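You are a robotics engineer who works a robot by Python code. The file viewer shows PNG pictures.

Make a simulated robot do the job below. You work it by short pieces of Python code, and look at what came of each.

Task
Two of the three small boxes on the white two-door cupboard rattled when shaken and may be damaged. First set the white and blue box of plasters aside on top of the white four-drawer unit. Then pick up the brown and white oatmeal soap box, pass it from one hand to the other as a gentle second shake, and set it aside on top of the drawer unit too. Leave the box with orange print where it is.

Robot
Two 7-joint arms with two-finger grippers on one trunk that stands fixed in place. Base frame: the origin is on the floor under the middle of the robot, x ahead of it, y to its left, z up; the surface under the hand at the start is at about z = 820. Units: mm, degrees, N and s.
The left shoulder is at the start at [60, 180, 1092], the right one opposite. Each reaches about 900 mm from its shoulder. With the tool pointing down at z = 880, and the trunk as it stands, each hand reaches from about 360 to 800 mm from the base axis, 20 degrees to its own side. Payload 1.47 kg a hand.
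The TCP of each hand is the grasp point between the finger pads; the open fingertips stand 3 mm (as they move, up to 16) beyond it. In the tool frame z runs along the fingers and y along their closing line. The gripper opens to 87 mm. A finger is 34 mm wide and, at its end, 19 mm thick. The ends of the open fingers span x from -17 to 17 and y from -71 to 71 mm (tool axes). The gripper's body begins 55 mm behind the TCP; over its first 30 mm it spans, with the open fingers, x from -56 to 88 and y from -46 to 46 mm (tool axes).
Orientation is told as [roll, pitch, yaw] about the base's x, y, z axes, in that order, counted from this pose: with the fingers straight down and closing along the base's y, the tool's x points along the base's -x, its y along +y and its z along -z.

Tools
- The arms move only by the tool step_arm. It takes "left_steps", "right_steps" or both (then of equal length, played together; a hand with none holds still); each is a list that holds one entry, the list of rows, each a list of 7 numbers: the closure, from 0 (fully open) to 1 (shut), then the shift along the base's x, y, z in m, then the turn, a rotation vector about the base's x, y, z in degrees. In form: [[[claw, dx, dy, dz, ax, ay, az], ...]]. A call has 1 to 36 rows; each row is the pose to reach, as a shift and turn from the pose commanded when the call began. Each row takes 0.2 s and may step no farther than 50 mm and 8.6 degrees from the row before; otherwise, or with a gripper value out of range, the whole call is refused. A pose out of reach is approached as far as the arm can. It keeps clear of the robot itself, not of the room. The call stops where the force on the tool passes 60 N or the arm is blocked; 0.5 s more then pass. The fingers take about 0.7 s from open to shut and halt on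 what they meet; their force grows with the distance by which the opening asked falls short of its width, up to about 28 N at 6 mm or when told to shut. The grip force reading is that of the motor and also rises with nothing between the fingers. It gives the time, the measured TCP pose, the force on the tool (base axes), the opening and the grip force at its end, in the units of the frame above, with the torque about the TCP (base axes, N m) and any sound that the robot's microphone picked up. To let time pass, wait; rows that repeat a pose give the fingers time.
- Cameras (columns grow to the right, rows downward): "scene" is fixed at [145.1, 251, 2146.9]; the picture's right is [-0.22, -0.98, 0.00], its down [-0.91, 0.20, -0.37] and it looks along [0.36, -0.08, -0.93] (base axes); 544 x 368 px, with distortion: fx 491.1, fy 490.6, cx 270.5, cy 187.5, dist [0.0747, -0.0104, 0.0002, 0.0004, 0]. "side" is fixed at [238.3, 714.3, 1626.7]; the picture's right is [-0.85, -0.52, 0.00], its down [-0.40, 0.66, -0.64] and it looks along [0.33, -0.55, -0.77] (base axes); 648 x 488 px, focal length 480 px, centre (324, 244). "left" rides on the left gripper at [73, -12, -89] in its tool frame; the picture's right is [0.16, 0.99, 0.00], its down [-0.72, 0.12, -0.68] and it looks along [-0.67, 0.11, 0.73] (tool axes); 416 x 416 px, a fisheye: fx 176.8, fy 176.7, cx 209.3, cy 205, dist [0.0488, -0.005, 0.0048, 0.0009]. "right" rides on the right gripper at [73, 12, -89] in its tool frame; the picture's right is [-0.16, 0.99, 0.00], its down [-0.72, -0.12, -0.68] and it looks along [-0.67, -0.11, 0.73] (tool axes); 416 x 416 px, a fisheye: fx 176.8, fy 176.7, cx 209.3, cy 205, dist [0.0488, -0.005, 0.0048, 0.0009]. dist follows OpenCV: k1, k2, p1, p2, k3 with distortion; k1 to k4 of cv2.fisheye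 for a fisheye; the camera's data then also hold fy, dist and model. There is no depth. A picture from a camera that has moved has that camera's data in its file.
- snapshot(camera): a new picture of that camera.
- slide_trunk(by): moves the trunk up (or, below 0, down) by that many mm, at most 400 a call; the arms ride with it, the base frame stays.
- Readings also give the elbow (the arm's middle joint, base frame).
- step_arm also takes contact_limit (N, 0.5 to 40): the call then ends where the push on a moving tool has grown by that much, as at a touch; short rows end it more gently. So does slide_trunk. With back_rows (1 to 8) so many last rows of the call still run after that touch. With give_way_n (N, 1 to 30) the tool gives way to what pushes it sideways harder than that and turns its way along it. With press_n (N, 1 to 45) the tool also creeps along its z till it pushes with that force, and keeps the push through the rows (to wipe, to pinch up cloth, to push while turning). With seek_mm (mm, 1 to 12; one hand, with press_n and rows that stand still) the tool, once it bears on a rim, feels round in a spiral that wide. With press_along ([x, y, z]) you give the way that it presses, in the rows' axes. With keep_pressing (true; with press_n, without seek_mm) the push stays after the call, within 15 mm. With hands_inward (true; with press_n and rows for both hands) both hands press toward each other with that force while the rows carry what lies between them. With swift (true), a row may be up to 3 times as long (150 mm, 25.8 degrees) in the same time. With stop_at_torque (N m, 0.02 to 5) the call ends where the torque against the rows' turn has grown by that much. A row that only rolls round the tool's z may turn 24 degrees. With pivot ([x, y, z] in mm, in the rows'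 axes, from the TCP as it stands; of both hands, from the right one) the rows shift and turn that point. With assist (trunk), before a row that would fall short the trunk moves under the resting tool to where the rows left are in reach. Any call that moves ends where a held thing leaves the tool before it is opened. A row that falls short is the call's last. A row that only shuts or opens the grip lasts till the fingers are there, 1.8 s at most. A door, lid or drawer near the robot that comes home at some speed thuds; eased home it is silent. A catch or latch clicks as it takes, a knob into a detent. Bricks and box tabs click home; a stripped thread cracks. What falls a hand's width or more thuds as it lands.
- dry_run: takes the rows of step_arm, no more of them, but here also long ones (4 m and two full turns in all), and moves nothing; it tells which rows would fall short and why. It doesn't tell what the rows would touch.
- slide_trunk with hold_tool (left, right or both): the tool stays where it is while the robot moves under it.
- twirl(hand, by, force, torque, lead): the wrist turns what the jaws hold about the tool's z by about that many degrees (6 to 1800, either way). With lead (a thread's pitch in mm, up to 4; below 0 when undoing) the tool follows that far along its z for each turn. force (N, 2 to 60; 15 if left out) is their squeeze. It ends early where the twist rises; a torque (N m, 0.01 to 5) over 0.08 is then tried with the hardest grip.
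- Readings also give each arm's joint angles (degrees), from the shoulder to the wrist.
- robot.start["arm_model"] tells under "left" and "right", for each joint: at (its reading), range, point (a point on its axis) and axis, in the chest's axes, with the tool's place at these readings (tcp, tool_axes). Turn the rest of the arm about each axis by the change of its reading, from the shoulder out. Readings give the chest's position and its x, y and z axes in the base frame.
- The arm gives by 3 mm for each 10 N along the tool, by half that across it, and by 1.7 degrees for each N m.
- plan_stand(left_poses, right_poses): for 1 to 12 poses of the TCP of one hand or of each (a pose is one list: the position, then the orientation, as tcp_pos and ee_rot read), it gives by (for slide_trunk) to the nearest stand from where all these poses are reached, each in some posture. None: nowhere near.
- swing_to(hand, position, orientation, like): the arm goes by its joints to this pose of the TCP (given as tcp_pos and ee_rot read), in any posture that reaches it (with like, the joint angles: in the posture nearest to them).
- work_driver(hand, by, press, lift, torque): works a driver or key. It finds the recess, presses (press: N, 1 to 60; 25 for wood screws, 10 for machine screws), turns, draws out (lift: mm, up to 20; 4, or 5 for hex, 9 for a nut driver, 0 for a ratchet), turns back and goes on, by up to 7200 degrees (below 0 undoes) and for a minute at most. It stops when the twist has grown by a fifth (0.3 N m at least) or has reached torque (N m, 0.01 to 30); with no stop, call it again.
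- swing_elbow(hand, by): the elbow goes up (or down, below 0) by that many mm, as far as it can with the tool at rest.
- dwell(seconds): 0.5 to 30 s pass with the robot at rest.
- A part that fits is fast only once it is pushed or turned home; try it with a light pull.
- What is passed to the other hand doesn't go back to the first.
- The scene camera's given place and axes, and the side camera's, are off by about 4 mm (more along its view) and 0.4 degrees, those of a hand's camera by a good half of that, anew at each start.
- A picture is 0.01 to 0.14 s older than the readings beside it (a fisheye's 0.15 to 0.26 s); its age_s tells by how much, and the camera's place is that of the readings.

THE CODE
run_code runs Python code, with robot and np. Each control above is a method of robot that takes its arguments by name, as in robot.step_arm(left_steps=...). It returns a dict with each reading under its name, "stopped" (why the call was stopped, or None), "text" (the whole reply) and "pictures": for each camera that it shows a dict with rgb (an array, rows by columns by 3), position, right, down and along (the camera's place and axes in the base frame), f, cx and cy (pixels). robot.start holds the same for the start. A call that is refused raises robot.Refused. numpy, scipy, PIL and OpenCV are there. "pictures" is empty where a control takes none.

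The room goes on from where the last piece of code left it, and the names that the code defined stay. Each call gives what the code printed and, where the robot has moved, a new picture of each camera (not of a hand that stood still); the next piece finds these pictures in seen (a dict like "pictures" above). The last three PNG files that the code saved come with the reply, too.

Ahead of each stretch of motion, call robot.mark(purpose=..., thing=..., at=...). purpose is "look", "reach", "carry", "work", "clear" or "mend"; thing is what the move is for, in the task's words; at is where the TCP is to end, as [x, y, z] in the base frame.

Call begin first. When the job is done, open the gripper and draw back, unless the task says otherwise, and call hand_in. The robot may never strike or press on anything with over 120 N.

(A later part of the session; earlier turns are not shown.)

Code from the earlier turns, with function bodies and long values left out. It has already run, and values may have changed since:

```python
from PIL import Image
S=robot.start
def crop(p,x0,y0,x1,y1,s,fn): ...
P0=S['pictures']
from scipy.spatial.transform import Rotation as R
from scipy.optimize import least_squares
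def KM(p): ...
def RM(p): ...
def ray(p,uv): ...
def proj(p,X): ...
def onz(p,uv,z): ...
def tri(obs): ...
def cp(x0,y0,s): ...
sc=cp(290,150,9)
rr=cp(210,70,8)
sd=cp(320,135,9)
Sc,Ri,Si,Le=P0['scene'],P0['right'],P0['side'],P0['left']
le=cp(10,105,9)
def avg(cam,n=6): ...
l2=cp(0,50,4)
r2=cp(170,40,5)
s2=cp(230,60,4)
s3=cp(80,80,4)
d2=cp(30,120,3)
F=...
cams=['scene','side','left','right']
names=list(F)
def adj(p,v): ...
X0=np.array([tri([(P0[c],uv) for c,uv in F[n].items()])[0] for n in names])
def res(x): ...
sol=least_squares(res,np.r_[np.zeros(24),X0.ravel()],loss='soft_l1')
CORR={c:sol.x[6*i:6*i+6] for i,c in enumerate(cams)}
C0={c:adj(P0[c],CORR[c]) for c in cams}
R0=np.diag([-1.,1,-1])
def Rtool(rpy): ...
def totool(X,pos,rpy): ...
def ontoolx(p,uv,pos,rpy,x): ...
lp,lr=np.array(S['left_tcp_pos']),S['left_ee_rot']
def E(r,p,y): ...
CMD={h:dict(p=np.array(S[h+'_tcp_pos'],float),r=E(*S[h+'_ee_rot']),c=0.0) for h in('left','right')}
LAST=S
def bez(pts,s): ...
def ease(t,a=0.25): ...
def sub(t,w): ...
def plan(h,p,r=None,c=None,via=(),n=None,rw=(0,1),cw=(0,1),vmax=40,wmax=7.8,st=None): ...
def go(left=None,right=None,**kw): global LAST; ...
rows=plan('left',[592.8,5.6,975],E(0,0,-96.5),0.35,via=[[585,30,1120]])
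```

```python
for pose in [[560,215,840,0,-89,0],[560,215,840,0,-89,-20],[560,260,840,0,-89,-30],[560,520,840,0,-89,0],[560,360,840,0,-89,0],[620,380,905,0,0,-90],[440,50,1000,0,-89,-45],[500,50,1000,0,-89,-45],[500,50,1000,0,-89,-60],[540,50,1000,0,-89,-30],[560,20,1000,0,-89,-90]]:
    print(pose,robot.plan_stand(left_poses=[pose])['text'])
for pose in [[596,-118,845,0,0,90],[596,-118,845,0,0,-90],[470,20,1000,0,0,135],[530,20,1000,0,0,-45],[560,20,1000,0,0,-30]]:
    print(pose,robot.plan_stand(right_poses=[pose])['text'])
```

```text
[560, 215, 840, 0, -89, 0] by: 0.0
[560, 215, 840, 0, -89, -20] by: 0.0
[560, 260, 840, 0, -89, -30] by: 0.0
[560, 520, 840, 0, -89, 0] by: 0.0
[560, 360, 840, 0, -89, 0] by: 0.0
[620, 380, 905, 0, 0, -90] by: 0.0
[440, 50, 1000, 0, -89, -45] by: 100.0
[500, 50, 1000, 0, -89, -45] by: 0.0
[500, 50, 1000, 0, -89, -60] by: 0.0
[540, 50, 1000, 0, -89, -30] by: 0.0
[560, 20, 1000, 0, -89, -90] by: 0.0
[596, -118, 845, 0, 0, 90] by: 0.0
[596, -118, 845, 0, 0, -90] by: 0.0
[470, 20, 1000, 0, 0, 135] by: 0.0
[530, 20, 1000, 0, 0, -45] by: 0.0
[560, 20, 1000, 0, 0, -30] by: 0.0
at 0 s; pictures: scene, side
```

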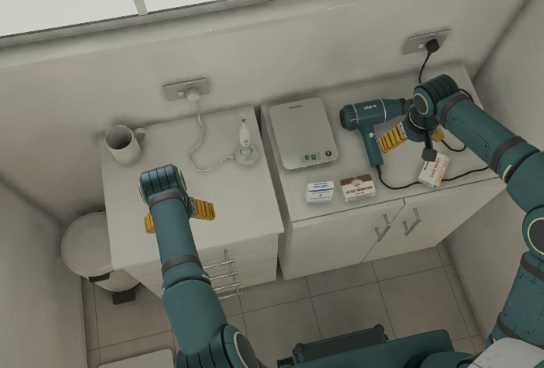

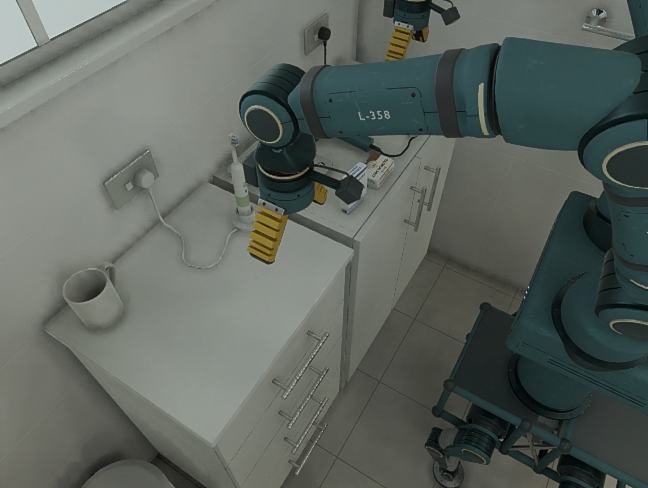

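```python
robot.mark(purpose='reach',thing='white and blue box of plasters',at=[592.8,5.6,905])
rows=plan('left',[592.8,5.6,960],E(0,0,-96.5),0.35,via=[[585,20,1120]],rw=(0,0.95),cw=(0.2,0.8))
o=go(left=rows)
```

```text
time_s: 4.0
left_tcp_pos: [593.1, 4.7, 960.7]
left_ee_rot: [-0.1, 0.1, -96.2]
left_ft_force: [0.7, 0.3, 0.4]
left_torque: [0.0, 0.03, -0.01]
left_opening: 58.0
left_grip_force: 3.7
left_joint angles: [-9.3, 50.5, 15.1, 85.5, -36.5, 58.5, -53.2]
left_elbow: [357.3, 194.8, 1301.1]
right_tcp_pos: [590.4, -188.9, 1113.6]
right_ee_rot: [0.0, -0.1, -0.1]
right_ft_force: [-0.1, 0.7, 0.5]
right_torque: [0.02, 0.01, 0.01]
right_opening: 86.7
right_grip_force: 0.0
right_joint angles: [-6.8, 29.2, 0.4, 83.6, -21.3, 70.9, 14.8]
right_elbow: [270.5, -260.5, 1381.0]
left joints allow a turn about the tool's z of: [130.0, -290.0]
trunk travel left (down, up): [-91.0, 139.0]
chest position: [30.4, 0.4, 1090.9]
chest axes: [[1.0, 0.0, -0.0001], [0.0, 1.0, 0.0], [0.0001, 0.0, 1.0]]
at 4 s; pictures: scene, left, side
```

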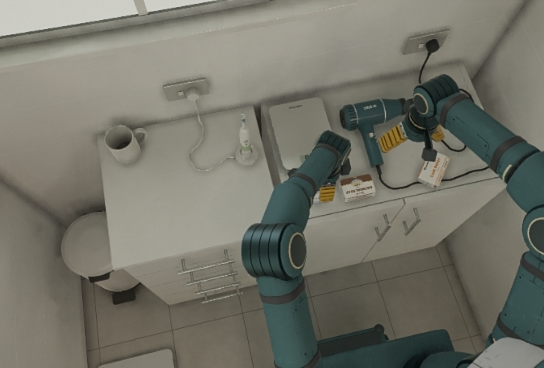

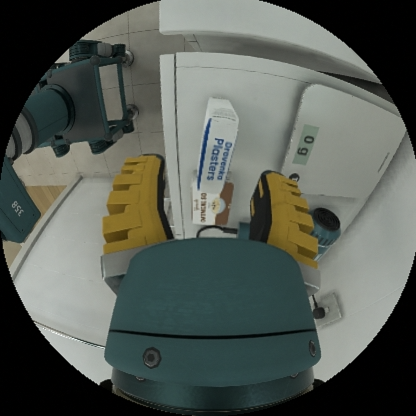

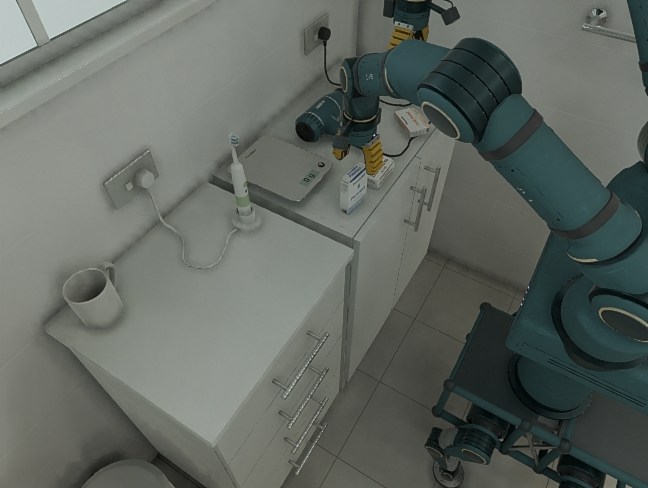

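```python
from PIL import ImageDraw
def boxpts(c,dims,rot):
    return np.array([np.array(c)+rot.apply(np.array([i,j,k])*np.array(dims)/2) for i in(-1,1) for j in(-1,1) for k in(-1,1)])
ED=[(a,b) for a in range(8) for b in range(a+1,8) if bin(a^b).count('1')==1]
def over(p,x0,y0,x1,y1,s,fn,boxes=(),pts=()):
    im=Image.fromarray(p['rgb']).crop((x0,y0,x1,y1)).resize(((x1-x0)*s,(y1-y0)*s),Image.BICUBIC); d=ImageDraw.Draw(im)
    T=lambda X:[((u-x0+.5)*s-.5,(v-y0+.5)*s-.5) for u,v in proj(p,X)]
    for B in boxes:
        for a,b in ED: d.line(T(np.linspace(B[a],B[b],8)),fill=(255,0,0),width=1)
    for X in pts:
        u,v=T(X)[0]; d.ellipse([u-3,v-3,u+3,v+3],outline=(0,255,0))
    im.save(fn)
L1=seen['left']; S1=adj(seen['side'],CORR['side'])
PL=boxpts([592.8,5.6,869.5],[23,69,103],E(0,0,-6.5)); SO=boxpts([595.7,-111.3,834],[58,91,32],E(0,0,0))
over(L1,130,80,300,250,6,'a.png',[PL,SO])
crop(L1,130,80,300,250,6,'b.png')
over(S1,320,125,420,225,9,'c.png',[PL,SO])
```

```text
at 4 s; pictures: a.png, b.png, c.png
```

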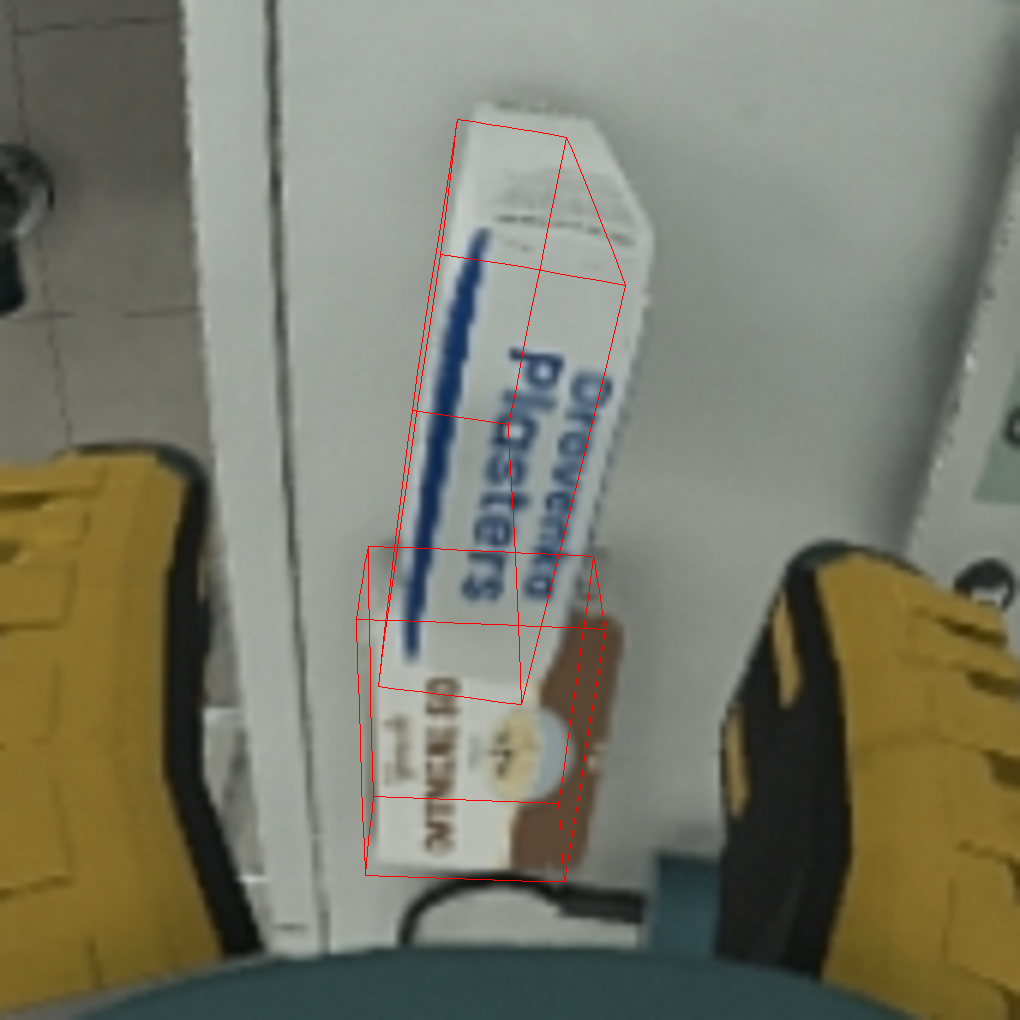

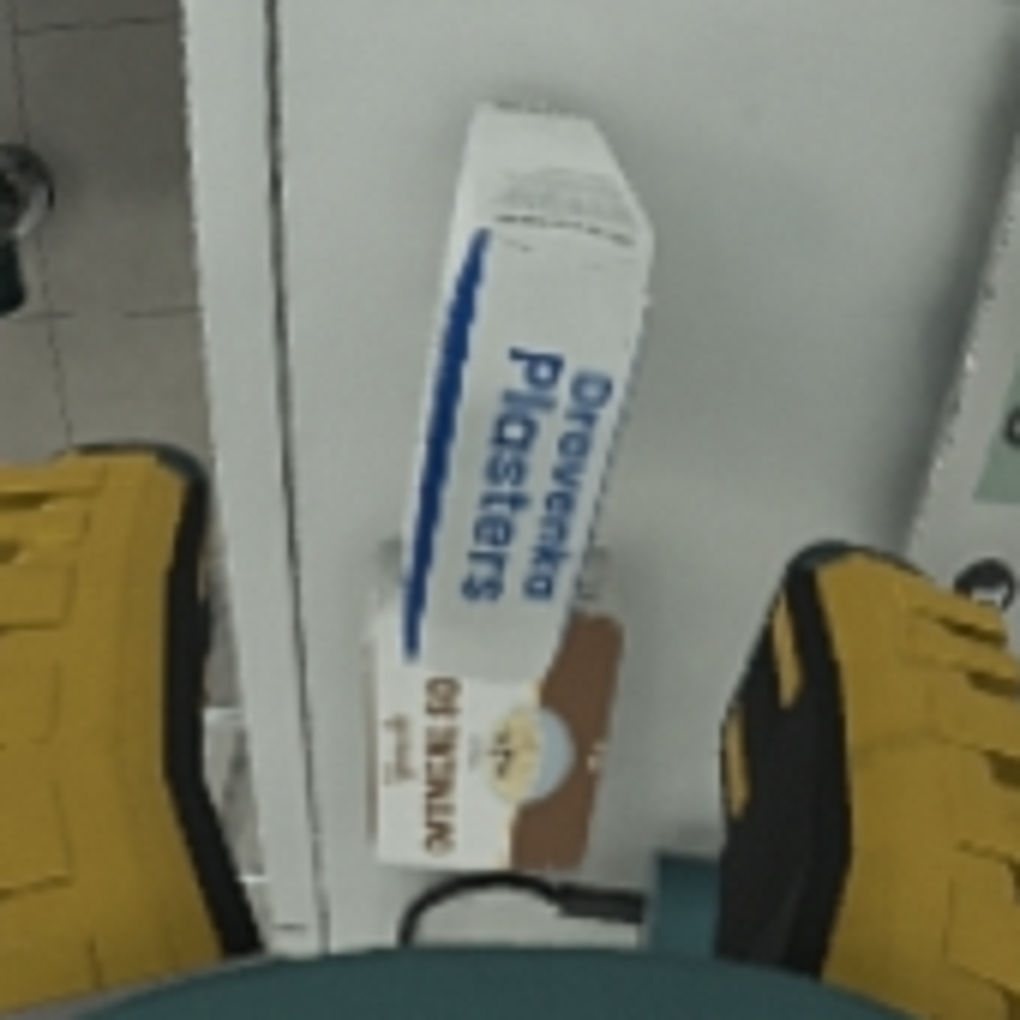

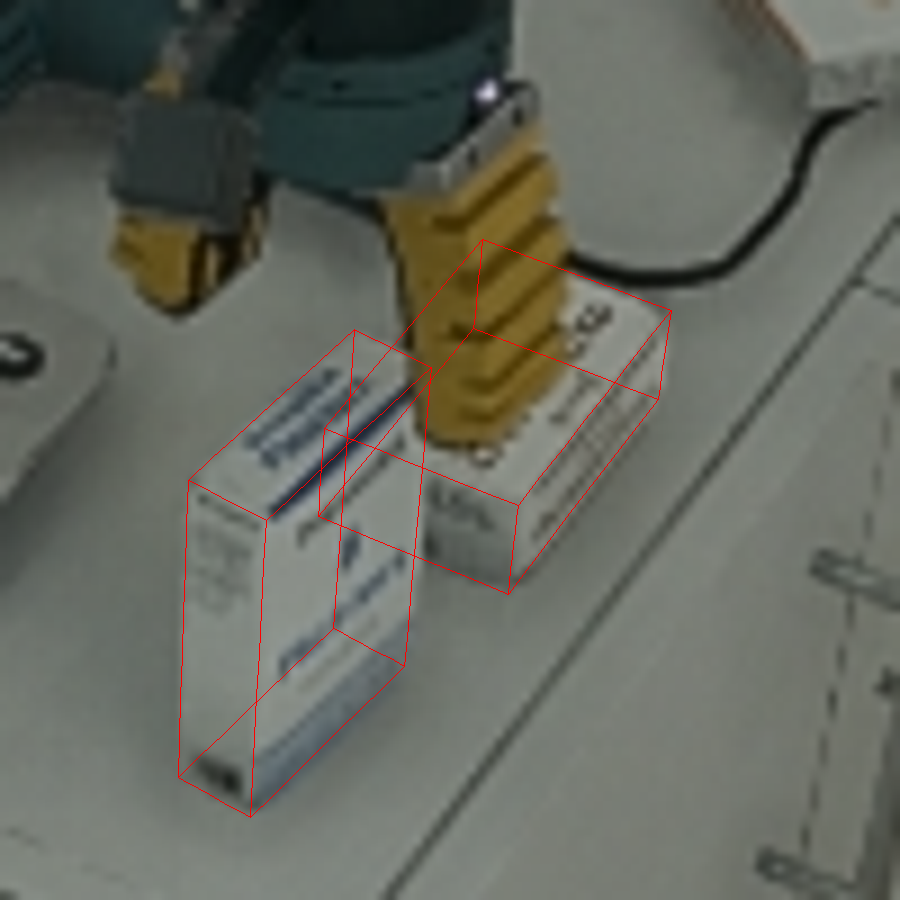

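```python
o=robot.snapshot(camera='left'); L1b=o['pictures']['left']; print(o['text']); print(L1['position'],L1b['position'],L1['age_s'])
over(L1b,90,80,330,290,5,'a.png',[PL,SO])
l3=cp(130,80,6)
for uv in [(462,213),(654,243),(398,660),(545,680)]: print('pl',onz(L1b,l3(*uv),921).round(1))
for uv in [(477,102),(596,120)]: print('plb',onz(L1b,l3(*uv),818).round(1))
for uv in [(625,617),(582,872),(378,864),(368,610)]: print('so',onz(L1b,l3(*uv),850).round(1))
for uv in [(270,20),(285,500),(322,930)]: print('seam',onz(L1b,l3(*uv),818).round(1))
lp,lr=np.array(LAST['left_tcp_pos']),LAST['left_ee_rot']
for uv in [(262,950),(202,775),(205,490),(170,447),(800,960),(830,770),(800,570),(835,543)]:
    print(uv,ontoolx(L1b,l3(*uv),lp,lr,17))
for uv in [(718,950),(722,740),(785,575)]:
    print(uv,ontoolx(L1b,l3(*uv),lp,lr,-17))
# symmetric points
def sym(p,ua,ub,pos,rpy):
    f=lambda X:np.r_[proj(p,pos+Rtool(rpy)@(X*[1,-1,1]))[0]-ua,proj(p,pos+Rtool(rpy)@X)[0]-ub]
    s=least_squares(f,np.array([10.,30,0])); return s.x.round(1),s.fun.round(1)
print(sym(L1b,l3(165,765),l3(850,755+50),lp,lr))
print(sym(L1b,l3(183,480),l3(817,570),lp,lr))
```

```text
taken
[ 588.2   78.9 1050. ] [ 588.2   78.9 1050. ] 0.216
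pl [587.6  46.5 921. ]
pl [610.9  44.4 921. ]
pl [580.6 -21.9 921. ]
pl [603.6 -24.7 921. ]
plb [589.2  45.  818. ]
plb [613.8  42.9 818. ]
so [628.9 -61.9 850. ]
so [ 629.4 -152.1  850. ]
so [ 570.5 -151.6  850. ]
so [569.4 -63.1 850. ]
seam [546.8  61.6 818. ]
seam [546.  -52.7 818. ]
seam [ 546.7 -226.1  818. ]
(262, 950) [ 17.  -18.2 -48.9]
(202, 775) [ 17.  -24.8 -33.8]
(205, 490) [ 17.  -32.9   7.4]
(170, 447) [ 17.  -38.8  16. ]
(800, 960) [ 17.   19.3 -45.7]
(830, 770) [ 17.   26.9 -24.9]
(800, 570) [17.  32.1  8.1]
(835, 543) [17.  38.7 15.8]
(718, 950) [-17.   28.7 -19. ]
(722, 740) [-17.   35.3  17.4]
(785, 575) [-17.   55.8  64. ]
(array([ 14.3,  28.8, -28.6]), array([ 0.4, -3. , -0.3,  3.2]))
(array([14.3, 36.7, 13.5]), array([-0. ,  0.1,  0. , -0.1]))
at 4 s; pictures: a.png
```

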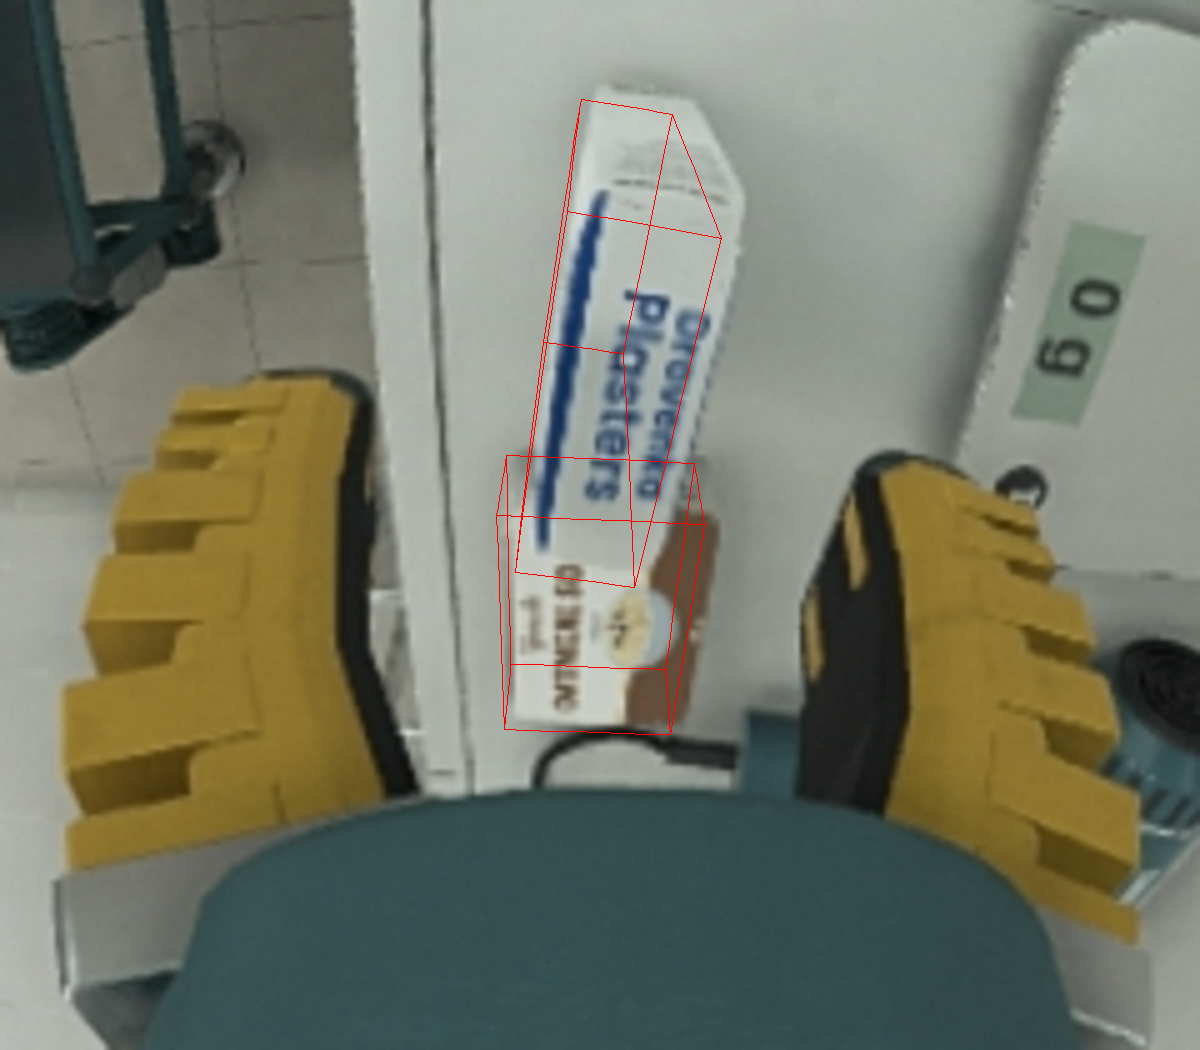

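```python
robot.mark(purpose='reach',thing='white and blue box of plasters',at=[595.2,9,900])
rows=plan('left',[595.2,9,900],E(0,0,-96.3),n=4)
e=rows[-1]
rows+=[[c]+e[1:] for c in (0.5,0.65,0.75,0.84)]
o=go(left=rows)
```

```text
time_s: 6.9
left_tcp_pos: [595.8, 8.1, 902.6]
left_ee_rot: [0.1, 0.0, -96.3]
left_ft_force: [1.4, 0.3, 2.9]
left_mean force: [0.26, 0.14, 1.01]
left_torque: [-0.01, 0.0, -0.01]
left_opening: 21.2
left_grip_force: 20.6
left_joint angles: [-8.3, 55.4, 12.9, 86.2, -38.9, 52.4, -52.1]
left_elbow: [377.2, 188.6, 1275.5]
right_tcp_pos: [590.1, -188.8, 1113.8]
right_ee_rot: [0.0, -0.1, -0.1]
right_ft_force: [0.3, 0.8, -0.1]
right_mean force: [0.05, -0.02, 0.06]
right_torque: [-0.04, 0.0, 0.0]
right_opening: 86.7
right_grip_force: 0.0
right_joint angles: [-6.8, 29.2, 0.4, 83.6, -21.3, 70.9, 14.8]
right_elbow: [270.5, -260.5, 1381.0]
left joints allow a turn about the tool's z of: [130.0, -290.0]
trunk travel left (down, up): [-91.0, 139.0]
chest position: [30.0, 0.4, 1090.9]
chest axes: [[1.0, 0.0, 0.0003], [0.0, 1.0, 0.0], [-0.0003, 0.0, 1.0]]
at 7 s; pictures: scene, left, side
```

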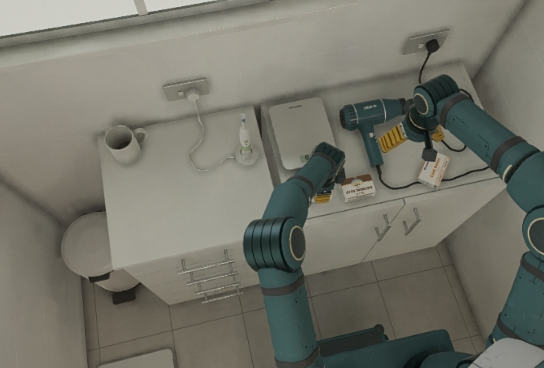

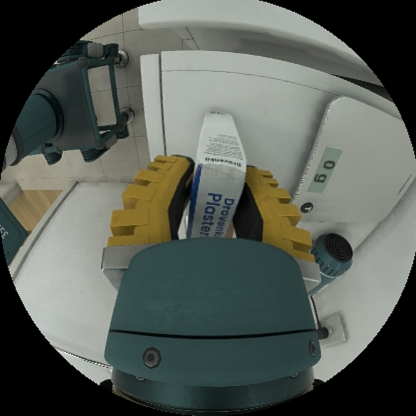

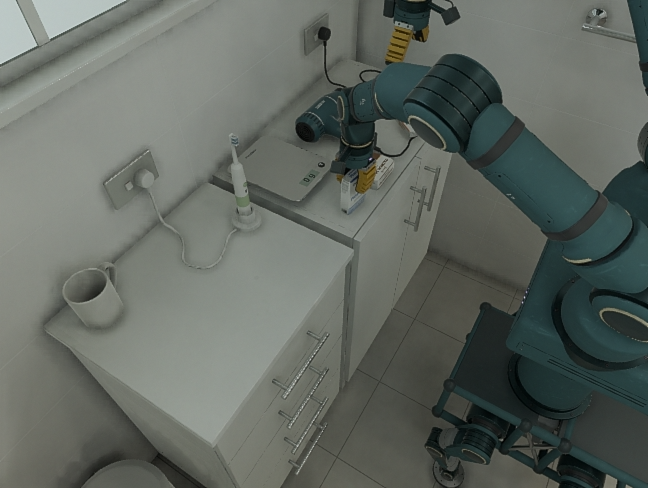

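```python
L2=robot.snapshot(camera='left')['pictures']['left']
crop(L2,90,80,330,290,5,'a.png')
over(adj(seen['side'],CORR['side']),320,125,420,225,9,'c.png',[PL])
```

```text
at 7 s; pictures: a.png, c.png
```

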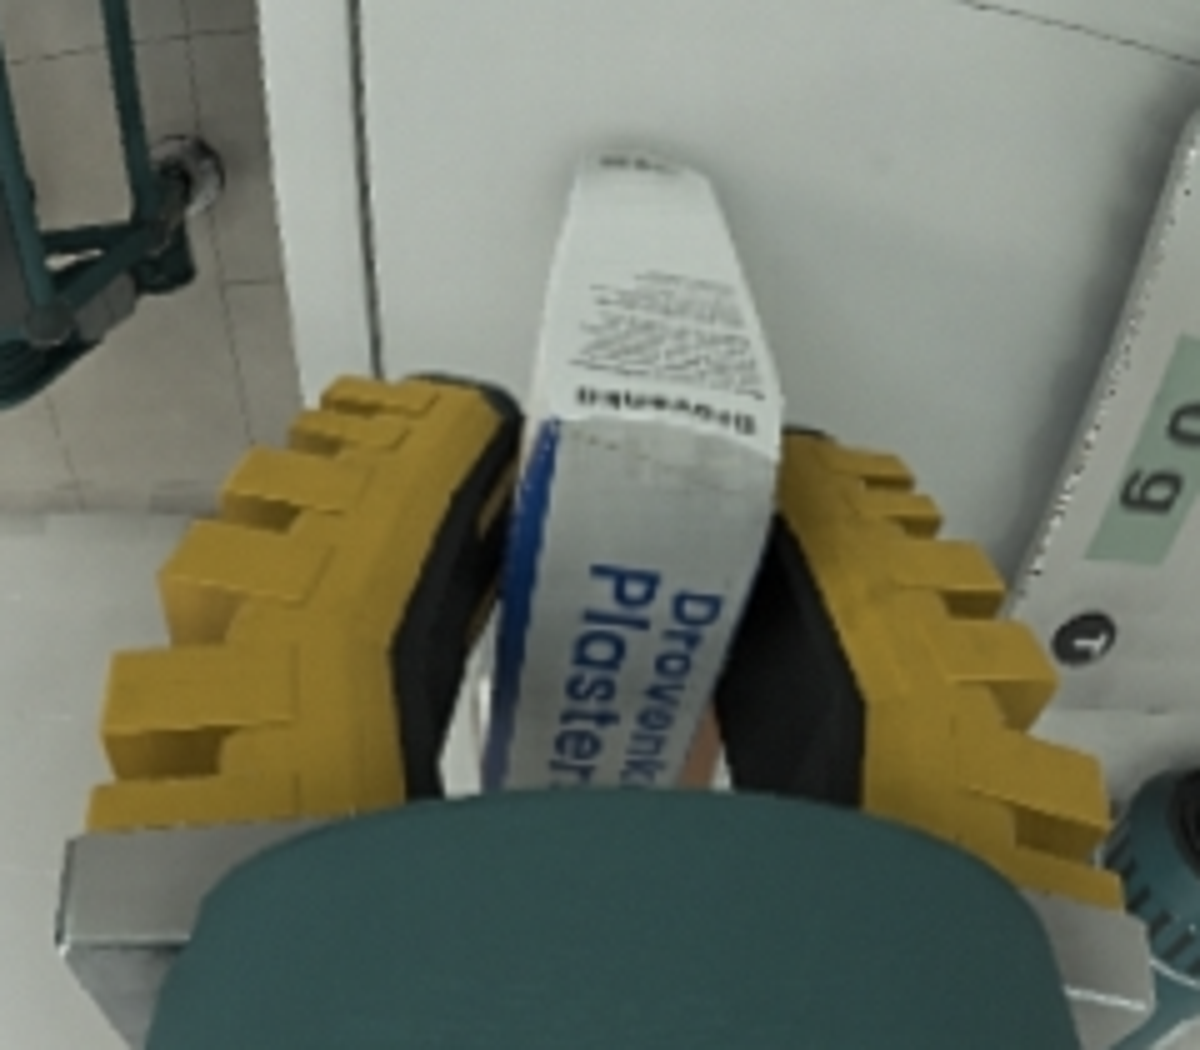

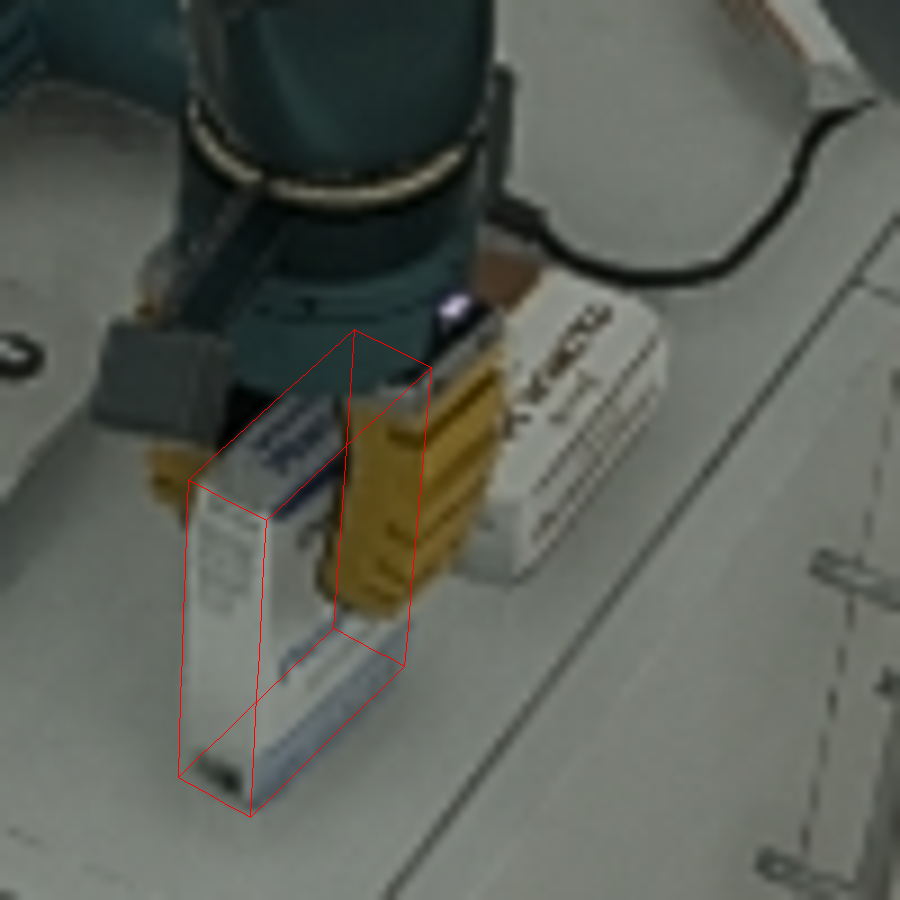

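```python
robot.mark(purpose='carry',thing='white and blue box of plasters',at=[635,375,900])
rows=plan('left',[635,375,916],E(0,0,-90),via=[[595,9,1000],[595,20,990],[635,365,980],[635,375,985]],rw=(0.2,0.85))
print(np.round(np.array(rows)[:,1:4]*1000))
o=go(left=rows)
```

```text
[[ -0.   0.   5.]
 [ -0.   0.  19.]
 [  0.   5.  42.]
 [  3.  26.  66.]
 [  6.  62.  77.]
 [ 10.  99.  81.]
 [ 15. 137.  83.]
 [ 19. 175.  83.]
 [ 23. 212.  82.]
 [ 27. 250.  79.]
 [ 31. 287.  75.]
 [ 35. 324.  69.]
 [ 39. 354.  55.]
 [ 40. 365.  35.]
 [ 40. 366.  21.]
 [ 40. 366.  16.]]
time_s: 10.5
left_tcp_pos: [634.2, 374.6, 916.2]
left_ee_rot: [0.2, 0.3, -90.0]
left_ft_force: [-0.5, 0.9, 0.1]
left_torque: [0.02, 0.02, -0.02]
left_opening: 19.5
left_grip_force: 20.3
left_joint angles: [24.6, 47.6, 13.1, 73.6, -34.7, 58.4, -88.0]
left_elbow: [327.0, 363.2, 1257.2]
right_tcp_pos: [590.3, -188.9, 1113.7]
right_ee_rot: [0.0, -0.1, -0.1]
right_ft_force: [-0.1, 0.6, -0.8]
right_torque: [0.02, -0.05, -0.02]
right_opening: 86.7
right_grip_force: 0.0
right_joint angles: [-6.8, 29.2, 0.4, 83.6, -21.3, 71.0, 14.8]
right_elbow: [270.5, -260.5, 1381.0]
left joints allow a turn about the tool's z of: [90.0, -310.0]
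trunk travel left (down, up): [-91.0, 139.0]
chest position: [30.2, 0.4, 1090.7]
chest axes: [[1.0, 0.0, 0.0001], [0.0, 1.0, 0.0], [-0.0001, 0.0, 1.0]]
at 11 s; pictures: scene, left, side
```

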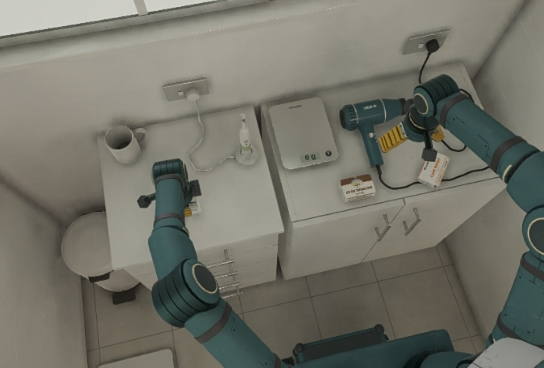

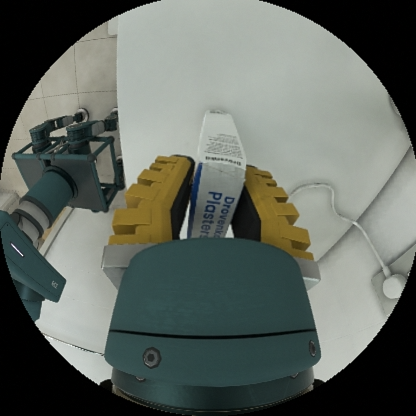

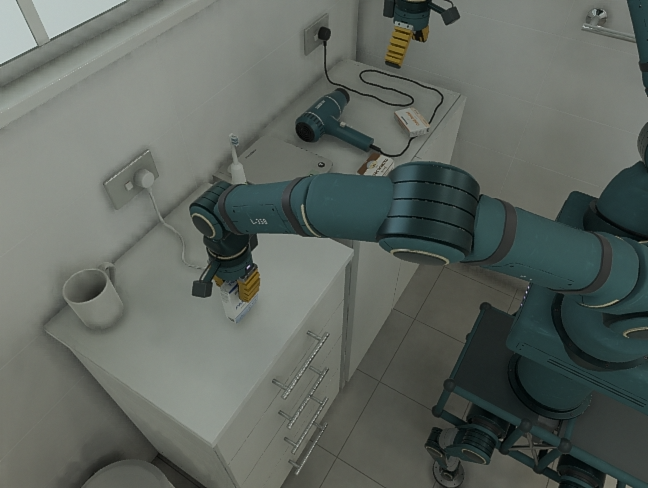

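```python
c=CMD['left']['c']
rows=[[c,0,0,-0.0025*i,0,0,0] for i in range(1,13)]
o=go(left=rows,contact_limit=3)
L3=o['pictures']['left']
crop(L3,90,80,330,290,5,'a.png')
crop(o['pictures']['side'],185,245,285,345,9,'c.png')
```

```text
time_s: 12.5
left_tcp_pos: [636.2, 372.8, 903.4]
left_ee_rot: [0.2, 0.3, -90.0]
left_ft_force: [-0.5, 0.0, 1.0]
left_torque: [-0.03, 0.03, 0.0]
left_opening: 20.3
left_grip_force: 21.1
left_joint angles: [24.7, 48.9, 12.7, 73.4, -35.1, 57.2, -87.7]
left_elbow: [332.8, 361.9, 1254.2]
right_tcp_pos: [590.2, -188.8, 1113.6]
right_ee_rot: [0.0, -0.1, -0.1]
right_ft_force: [0.1, 0.4, 0.0]
right_torque: [-0.02, 0.01, -0.02]
right_opening: 86.7
right_grip_force: 0.1
right_joint angles: [-6.8, 29.2, 0.4, 83.6, -21.3, 71.0, 14.8]
right_elbow: [270.5, -260.5, 1381.0]
left joints allow a turn about the tool's z of: [90.0, -310.0]
trunk travel left (down, up): [-91.0, 139.0]
chest position: [30.2, 0.4, 1090.7]
chest axes: [[1.0, 0.0, 0.0001], [0.0, 1.0, 0.0], [-0.0001, 0.0, 1.0]]
stopped in row 7 (left hand): the force on the tool changed by as much as was asked; the commanded pose now lies on the row's line, as far along as the tool got
Traceback (most recent call last):
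  File "code14", line 5, in <module>
    L3=o['pictures']['left']
       ~~~~~~~~~~~~~^^^^^^^^
KeyError: 'left'
at 12 s; pictures: scene, left, side
```

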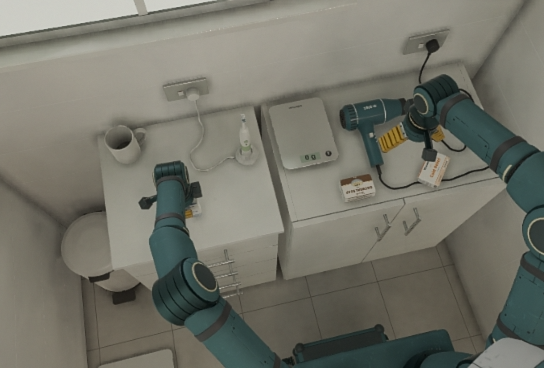

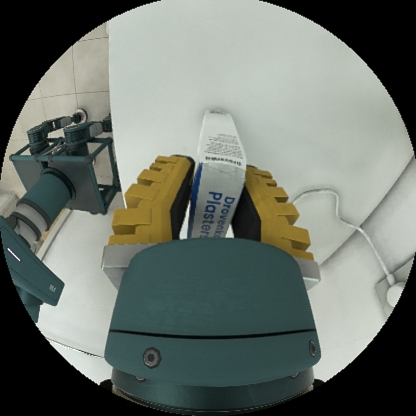

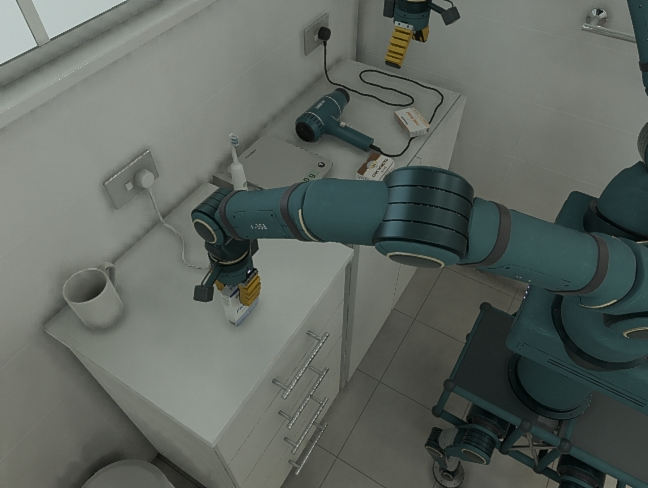

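```python
robot.mark(purpose='clear',thing='white and blue box of plasters',at=[636,373,903])
CMD['left'].update(p=np.array([635,375,903.4]),r=E(0,0,-90))
o=go(left=[[c,0,0,0,0,0,0] for c in (0.74,0.62,0.4)])
def rel(h,p,r,c,st=None):
    s=st or CMD[h]
    return [float(x) for x in [c,*((np.array(p)-s['p'])/1000),*(r*s['r'].inv()).as_rotvec(degrees=True)]]
for psi,H in [(-60,[560,0,1000]),(-60,[580,20,960]),(-50,[580,20,960]),(-70,[560,0,960])]:
    d=np.array([np.cos(np.radians(psi)),np.sin(np.radians(psi)),0]);H=np.array(H)
    rows=[rel('left',[635,370,990],E(0,0,-90),0),rel('left',H-100*d,E(0,-90,psi),0),rel('left',H-30*d,E(0,-90,psi),0),rel('left',[565,215,900],E(0,-90,0),0),rel('left',[568,215,838],E(0,-90,0),0),rel('left',[520,215,860],E(0,-90,0),0),rel('left',[490,230,980],E(0,-60,0),0)]
    print(psi,H,robot.dry_run(left_steps=[rows])['text'])
```

```text
time_s: 13.8
left_tcp_pos: [636.3, 373.3, 903.4]
left_ee_rot: [0.2, 0.0, -90.0]
left_ft_force: [0.0, -0.2, 1.0]
left_mean force: [0.13, 0.25, -0.06]
left_torque: [-0.01, 0.01, 0.01]
left_opening: 53.1
left_grip_force: 3.6
left_joint angles: [25.0, 49.0, 12.9, 73.2, -34.8, 57.4, -88.1]
left_elbow: [333.8, 363.3, 1252.1]
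right_tcp_pos: [590.3, -188.8, 1113.6]
right_ee_rot: [0.0, -0.1, -0.1]
right_ft_force: [0.0, 0.2, 0.5]
right_mean force: [-0.24, -0.14, 0.01]
right_torque: [0.0, -0.02, 0.01]
right_opening: 86.7
right_grip_force: 0.1
right_joint angles: [-6.8, 29.2, 0.4, 83.6, -21.3, 71.0, 14.8]
right_elbow: [270.5, -260.5, 1381.0]
left joints allow a turn about the tool's z of: [90.0, -310.0]
trunk travel left (down, up): [-91.0, 139.0]
chest position: [30.3, 0.4, 1090.7]
chest axes: [[1.0, 0.0, 0.0], [0.0, 1.0, 0.0], [0.0, 0.0, 1.0]]
-60 [ 560    0 1000] left hand would fall short: row 7 (row 7: joint 4 at its end (1 is at the shoulder); short by 31.0 mm and 7.0 degrees; the last pose is in reach with the trunk moved by 50.0 mm; with assist the robot looks for a place from which the rows are in reach)
-60 [580  20 960] left hand would fall short: row 7 (row 7: joint 4 at its end (1 is at the shoulder); short by 31.0 mm and 7.0 degrees; the last pose is in reach with the trunk moved by 50.0 mm; with assist the robot looks for a place from which the rows are in reach)
-50 [580  20 960] left hand would fall short: row 7 (row 7: joint 4 at its end (1 is at the shoulder); short by 31.0 mm and 7.0 degrees; the last pose is in reach with the trunk moved by 50.0 mm; with assist the robot looks for a place from which the rows are in reach)
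-70 [560   0 960] left hand would fall short: row 7 (row 7: joint 4 at its end (1 is at the shoulder); short by 31.0 mm and 7.0 degrees; the last pose is in reach with the trunk moved by 50.0 mm; with assist the robot looks for a place from which the rows are in reach)
at 14 s; pictures: scene, left, side
```

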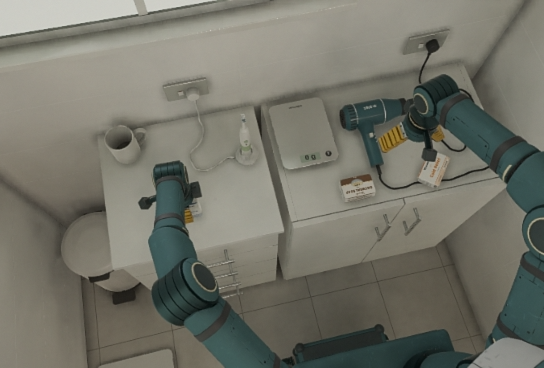

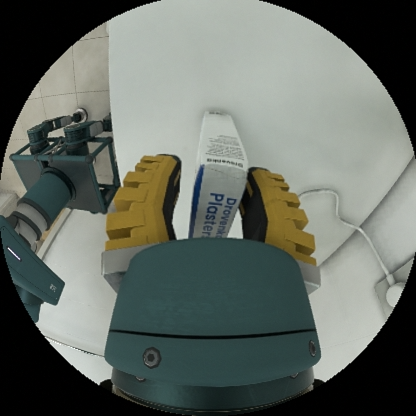

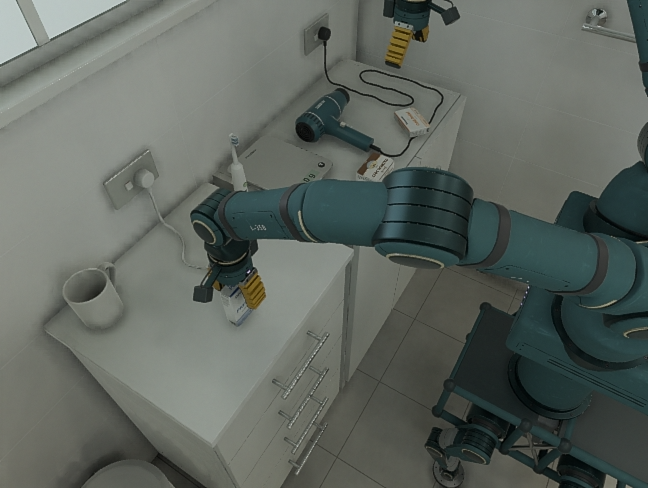

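```python
robot.mark(purpose='clear',thing='white and blue box of plasters',at=[630,360,985])
o=go(left=plan('left',[630,360,985],via=[[635,375,960]],c=0.0,n=4))
robot.mark(purpose='reach',thing='brown and white oatmeal soap box',at=[598,-121,839])
rows=plan('right',[598,-121,890],E(0,0,90),via=[[597,-121,1000]],rw=(0,1),wmax=8.3)
print(len(rows),robot.dry_run(right_steps=[rows])['text'])
o=go(right=rows)
R1=robot.snapshot(camera='right')['pictures']['right']
SO=boxpts([598,-109,835],[59,90,32],E(0,0,0))
over(R1,100,80,320,260,5,'a.png',[SO])
crop(R1,100,80,320,260,5,'b.png')
```

```text
time_s: 15.0
left_tcp_pos: [631.1, 360.3, 984.1]
left_ee_rot: [0.3, 0.1, -90.0]
left_ft_force: [-0.1, 0.0, -0.7]
left_torque: [-0.01, 0.0, 0.03]
left_opening: 86.6
left_grip_force: 0.1
left_joint angles: [22.3, 41.5, 14.3, 74.5, -32.7, 64.1, -87.5]
left_elbow: [314.0, 349.0, 1291.1]
right_tcp_pos: [590.3, -188.8, 1113.6]
right_ee_rot: [0.0, -0.1, -0.1]
right_ft_force: [0.2, 0.2, -0.2]
right_torque: [0.02, -0.01, 0.0]
right_opening: 86.7
right_grip_force: 0.0
right_joint angles: [-6.8, 29.2, 0.4, 83.6, -21.3, 71.0, 14.8]
right_elbow: [270.5, -260.5, 1381.0]
left joints allow a turn about the tool's z of: [90.0, -310.0]
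trunk travel left (down, up): [-91.0, 139.0]
chest position: [30.3, 0.4, 1090.7]
chest axes: [[1.0, 0.0, 0.0], [0.0, 1.0, 0.0], [0.0, 0.0, 1.0]]
15 every row is in reach
time_s: 18.3
left_tcp_pos: [631.2, 360.5, 984.0]
left_ee_rot: [0.3, 0.0, -90.0]
left_ft_force: [0.5, 0.5, 1.1]
left_torque: [0.04, 0.02, 0.03]
left_opening: 86.6
left_grip_force: 0.0
left_joint angles: [22.3, 41.5, 14.3, 74.5, -32.6, 64.2, -87.5]
left_elbow: [314.0, 349.0, 1291.1]
right_tcp_pos: [598.9, -120.7, 889.6]
right_ee_rot: [0.2, 0.1, 90.0]
right_ft_force: [-0.2, -0.2, -0.2]
right_torque: [-0.01, 0.01, 0.02]
right_opening: 86.7
right_grip_force: 0.1
right_joint angles: [3.5, 50.3, 13.2, 91.5, -41.4, 49.4, -54.3]
right_elbow: [361.1, -260.0, 1278.4]
right joints allow a turn about the tool's z of: [300.0, -130.0]
trunk travel left (down, up): [-91.0, 139.0]
chest position: [30.4, 0.4, 1090.7]
chest axes: [[1.0, 0.0, -0.0001], [0.0, 1.0, 0.0], [0.0001, 0.0, 1.0]]
at 18 s; pictures: scene, right, left, side, a.png, b.png
```

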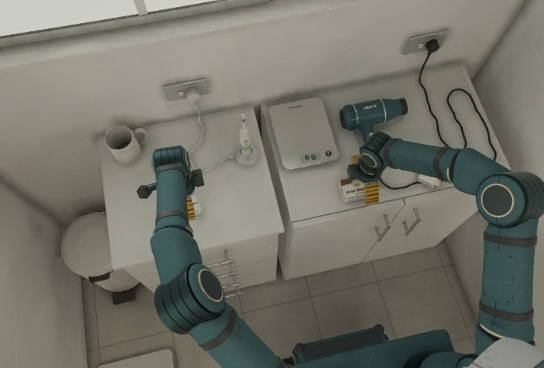

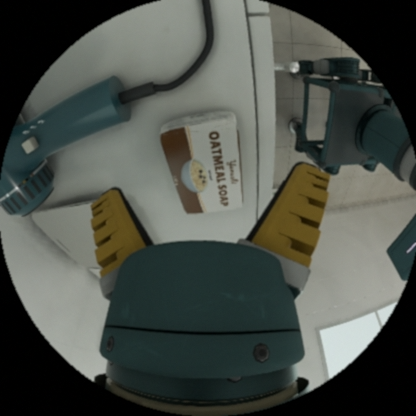

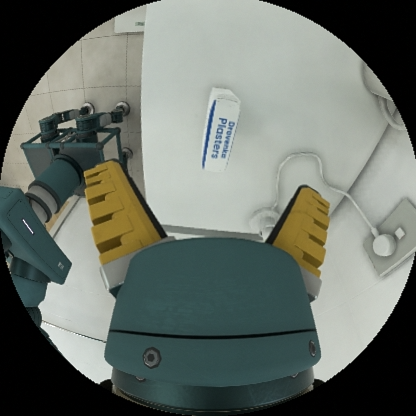

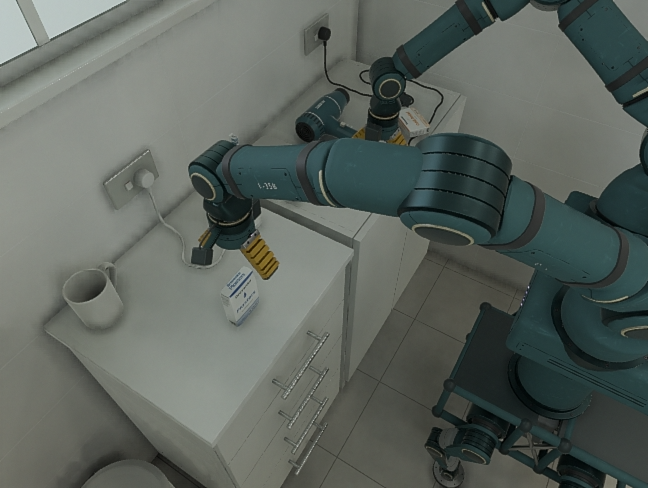

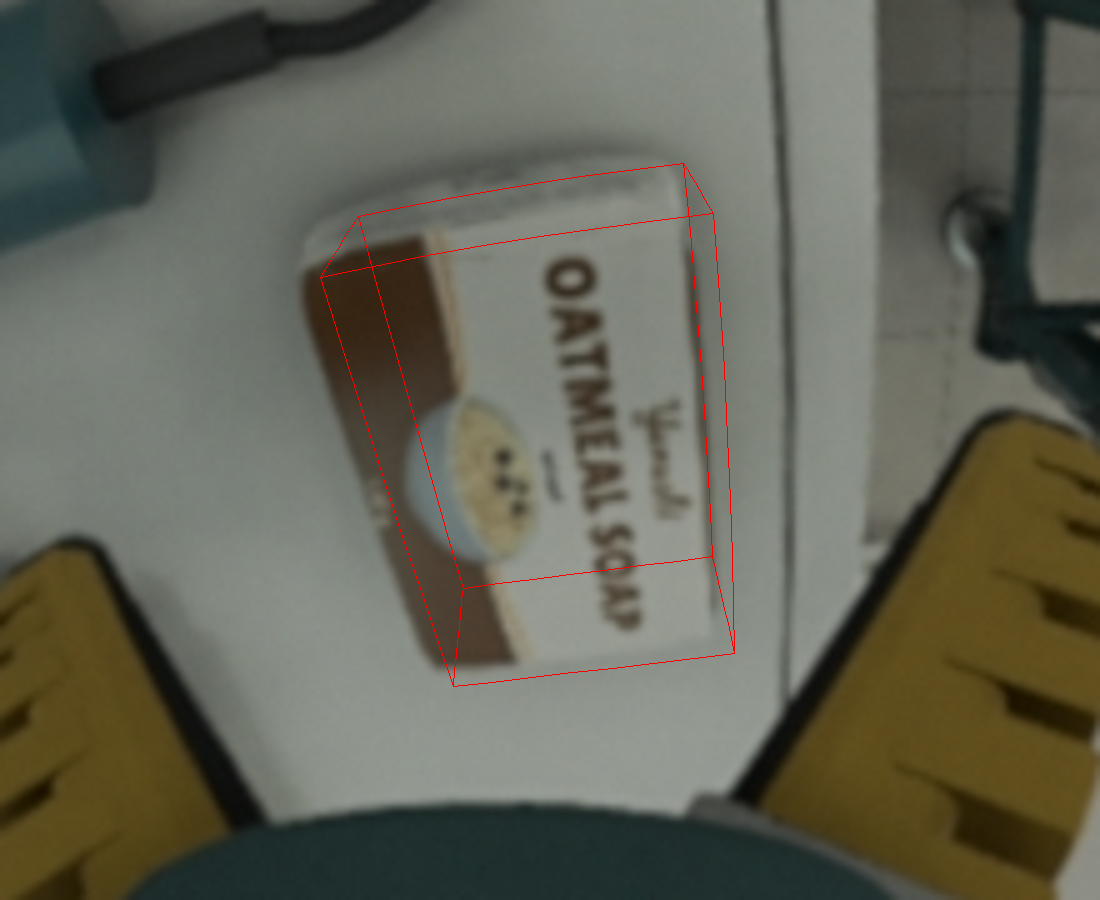

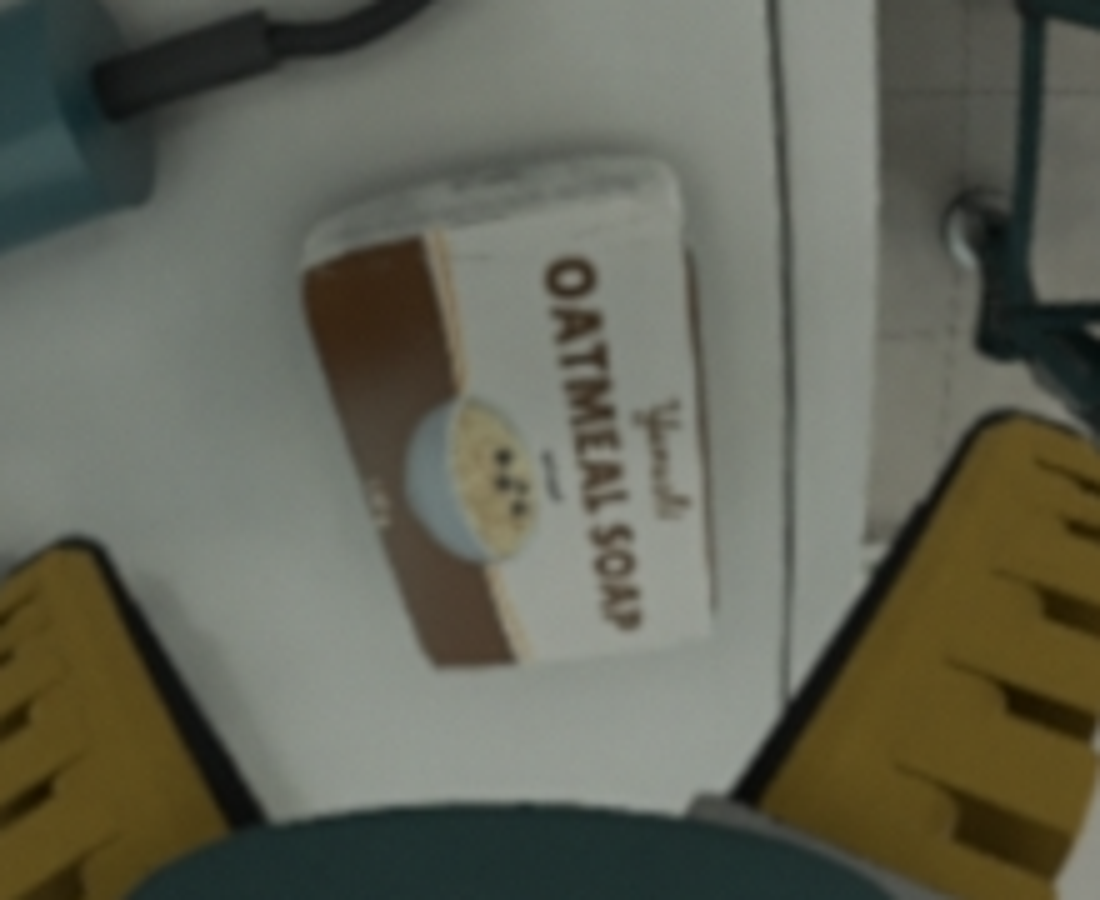

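```python
r3=cp(100,80,5)
for uv in [(300,270),(682,210),(712,642),(435,668)]: print(onz(R1,r3(*uv),850).round(1))
for uv in [(330,205),(668,152)]: print('bot',onz(R1,r3(*uv),819).round(1))
for uv in [(772,20),(790,400),(785,690)]: print('seam',onz(R1,r3(*uv),819).round(1))
print('logo',tri([(R1,r3(510,483)),(L1b,l3(506,752))]))
print('logo',tri([(R1,r3(510,483)),(Ri,rr(314,315))]))
print('tfr',tri([(R1,r3(300,270)),(L1b,l3(582,872))]))
print('tfl',tri([(R1,r3(435,668)),(L1b,l3(625,617))]))
print('seam mid',tri([(R1,(247.5,13.5)),(Ri,r2(57,238))]))
L4=seen['left']
crop(L4,110,0,330,240,5,'a.png')
```

```text
[ 630.6 -155.6  850. ]
[ 572.9 -154.8  850. ]
[573.  -67.2 850. ]
[630.3 -69.  850. ]
bot [ 632.  -157.3  819. ]
bot [ 571.  -156.5  819. ]
seam [ 551.  -178.1  819. ]
seam [ 550.5 -103.   819. ]
seam [550.4 -15.2 819. ]
logo (array([ 605.6, -109.2,  846.7]), [1.2, 1.2])
logo (array([ 604.4, -111.2,  848.7]), [2.1, 2.1])
tfr (array([ 630.6, -154.9,  847.8]), [0.7, 0.7])
tfl (array([630.7, -65.1, 845.8]), [0.9, 0.9])
seam mid (array([ 544.9, -241.6,  797.4]), [1.1, 1.1])
at 18 s; pictures: a.png
```

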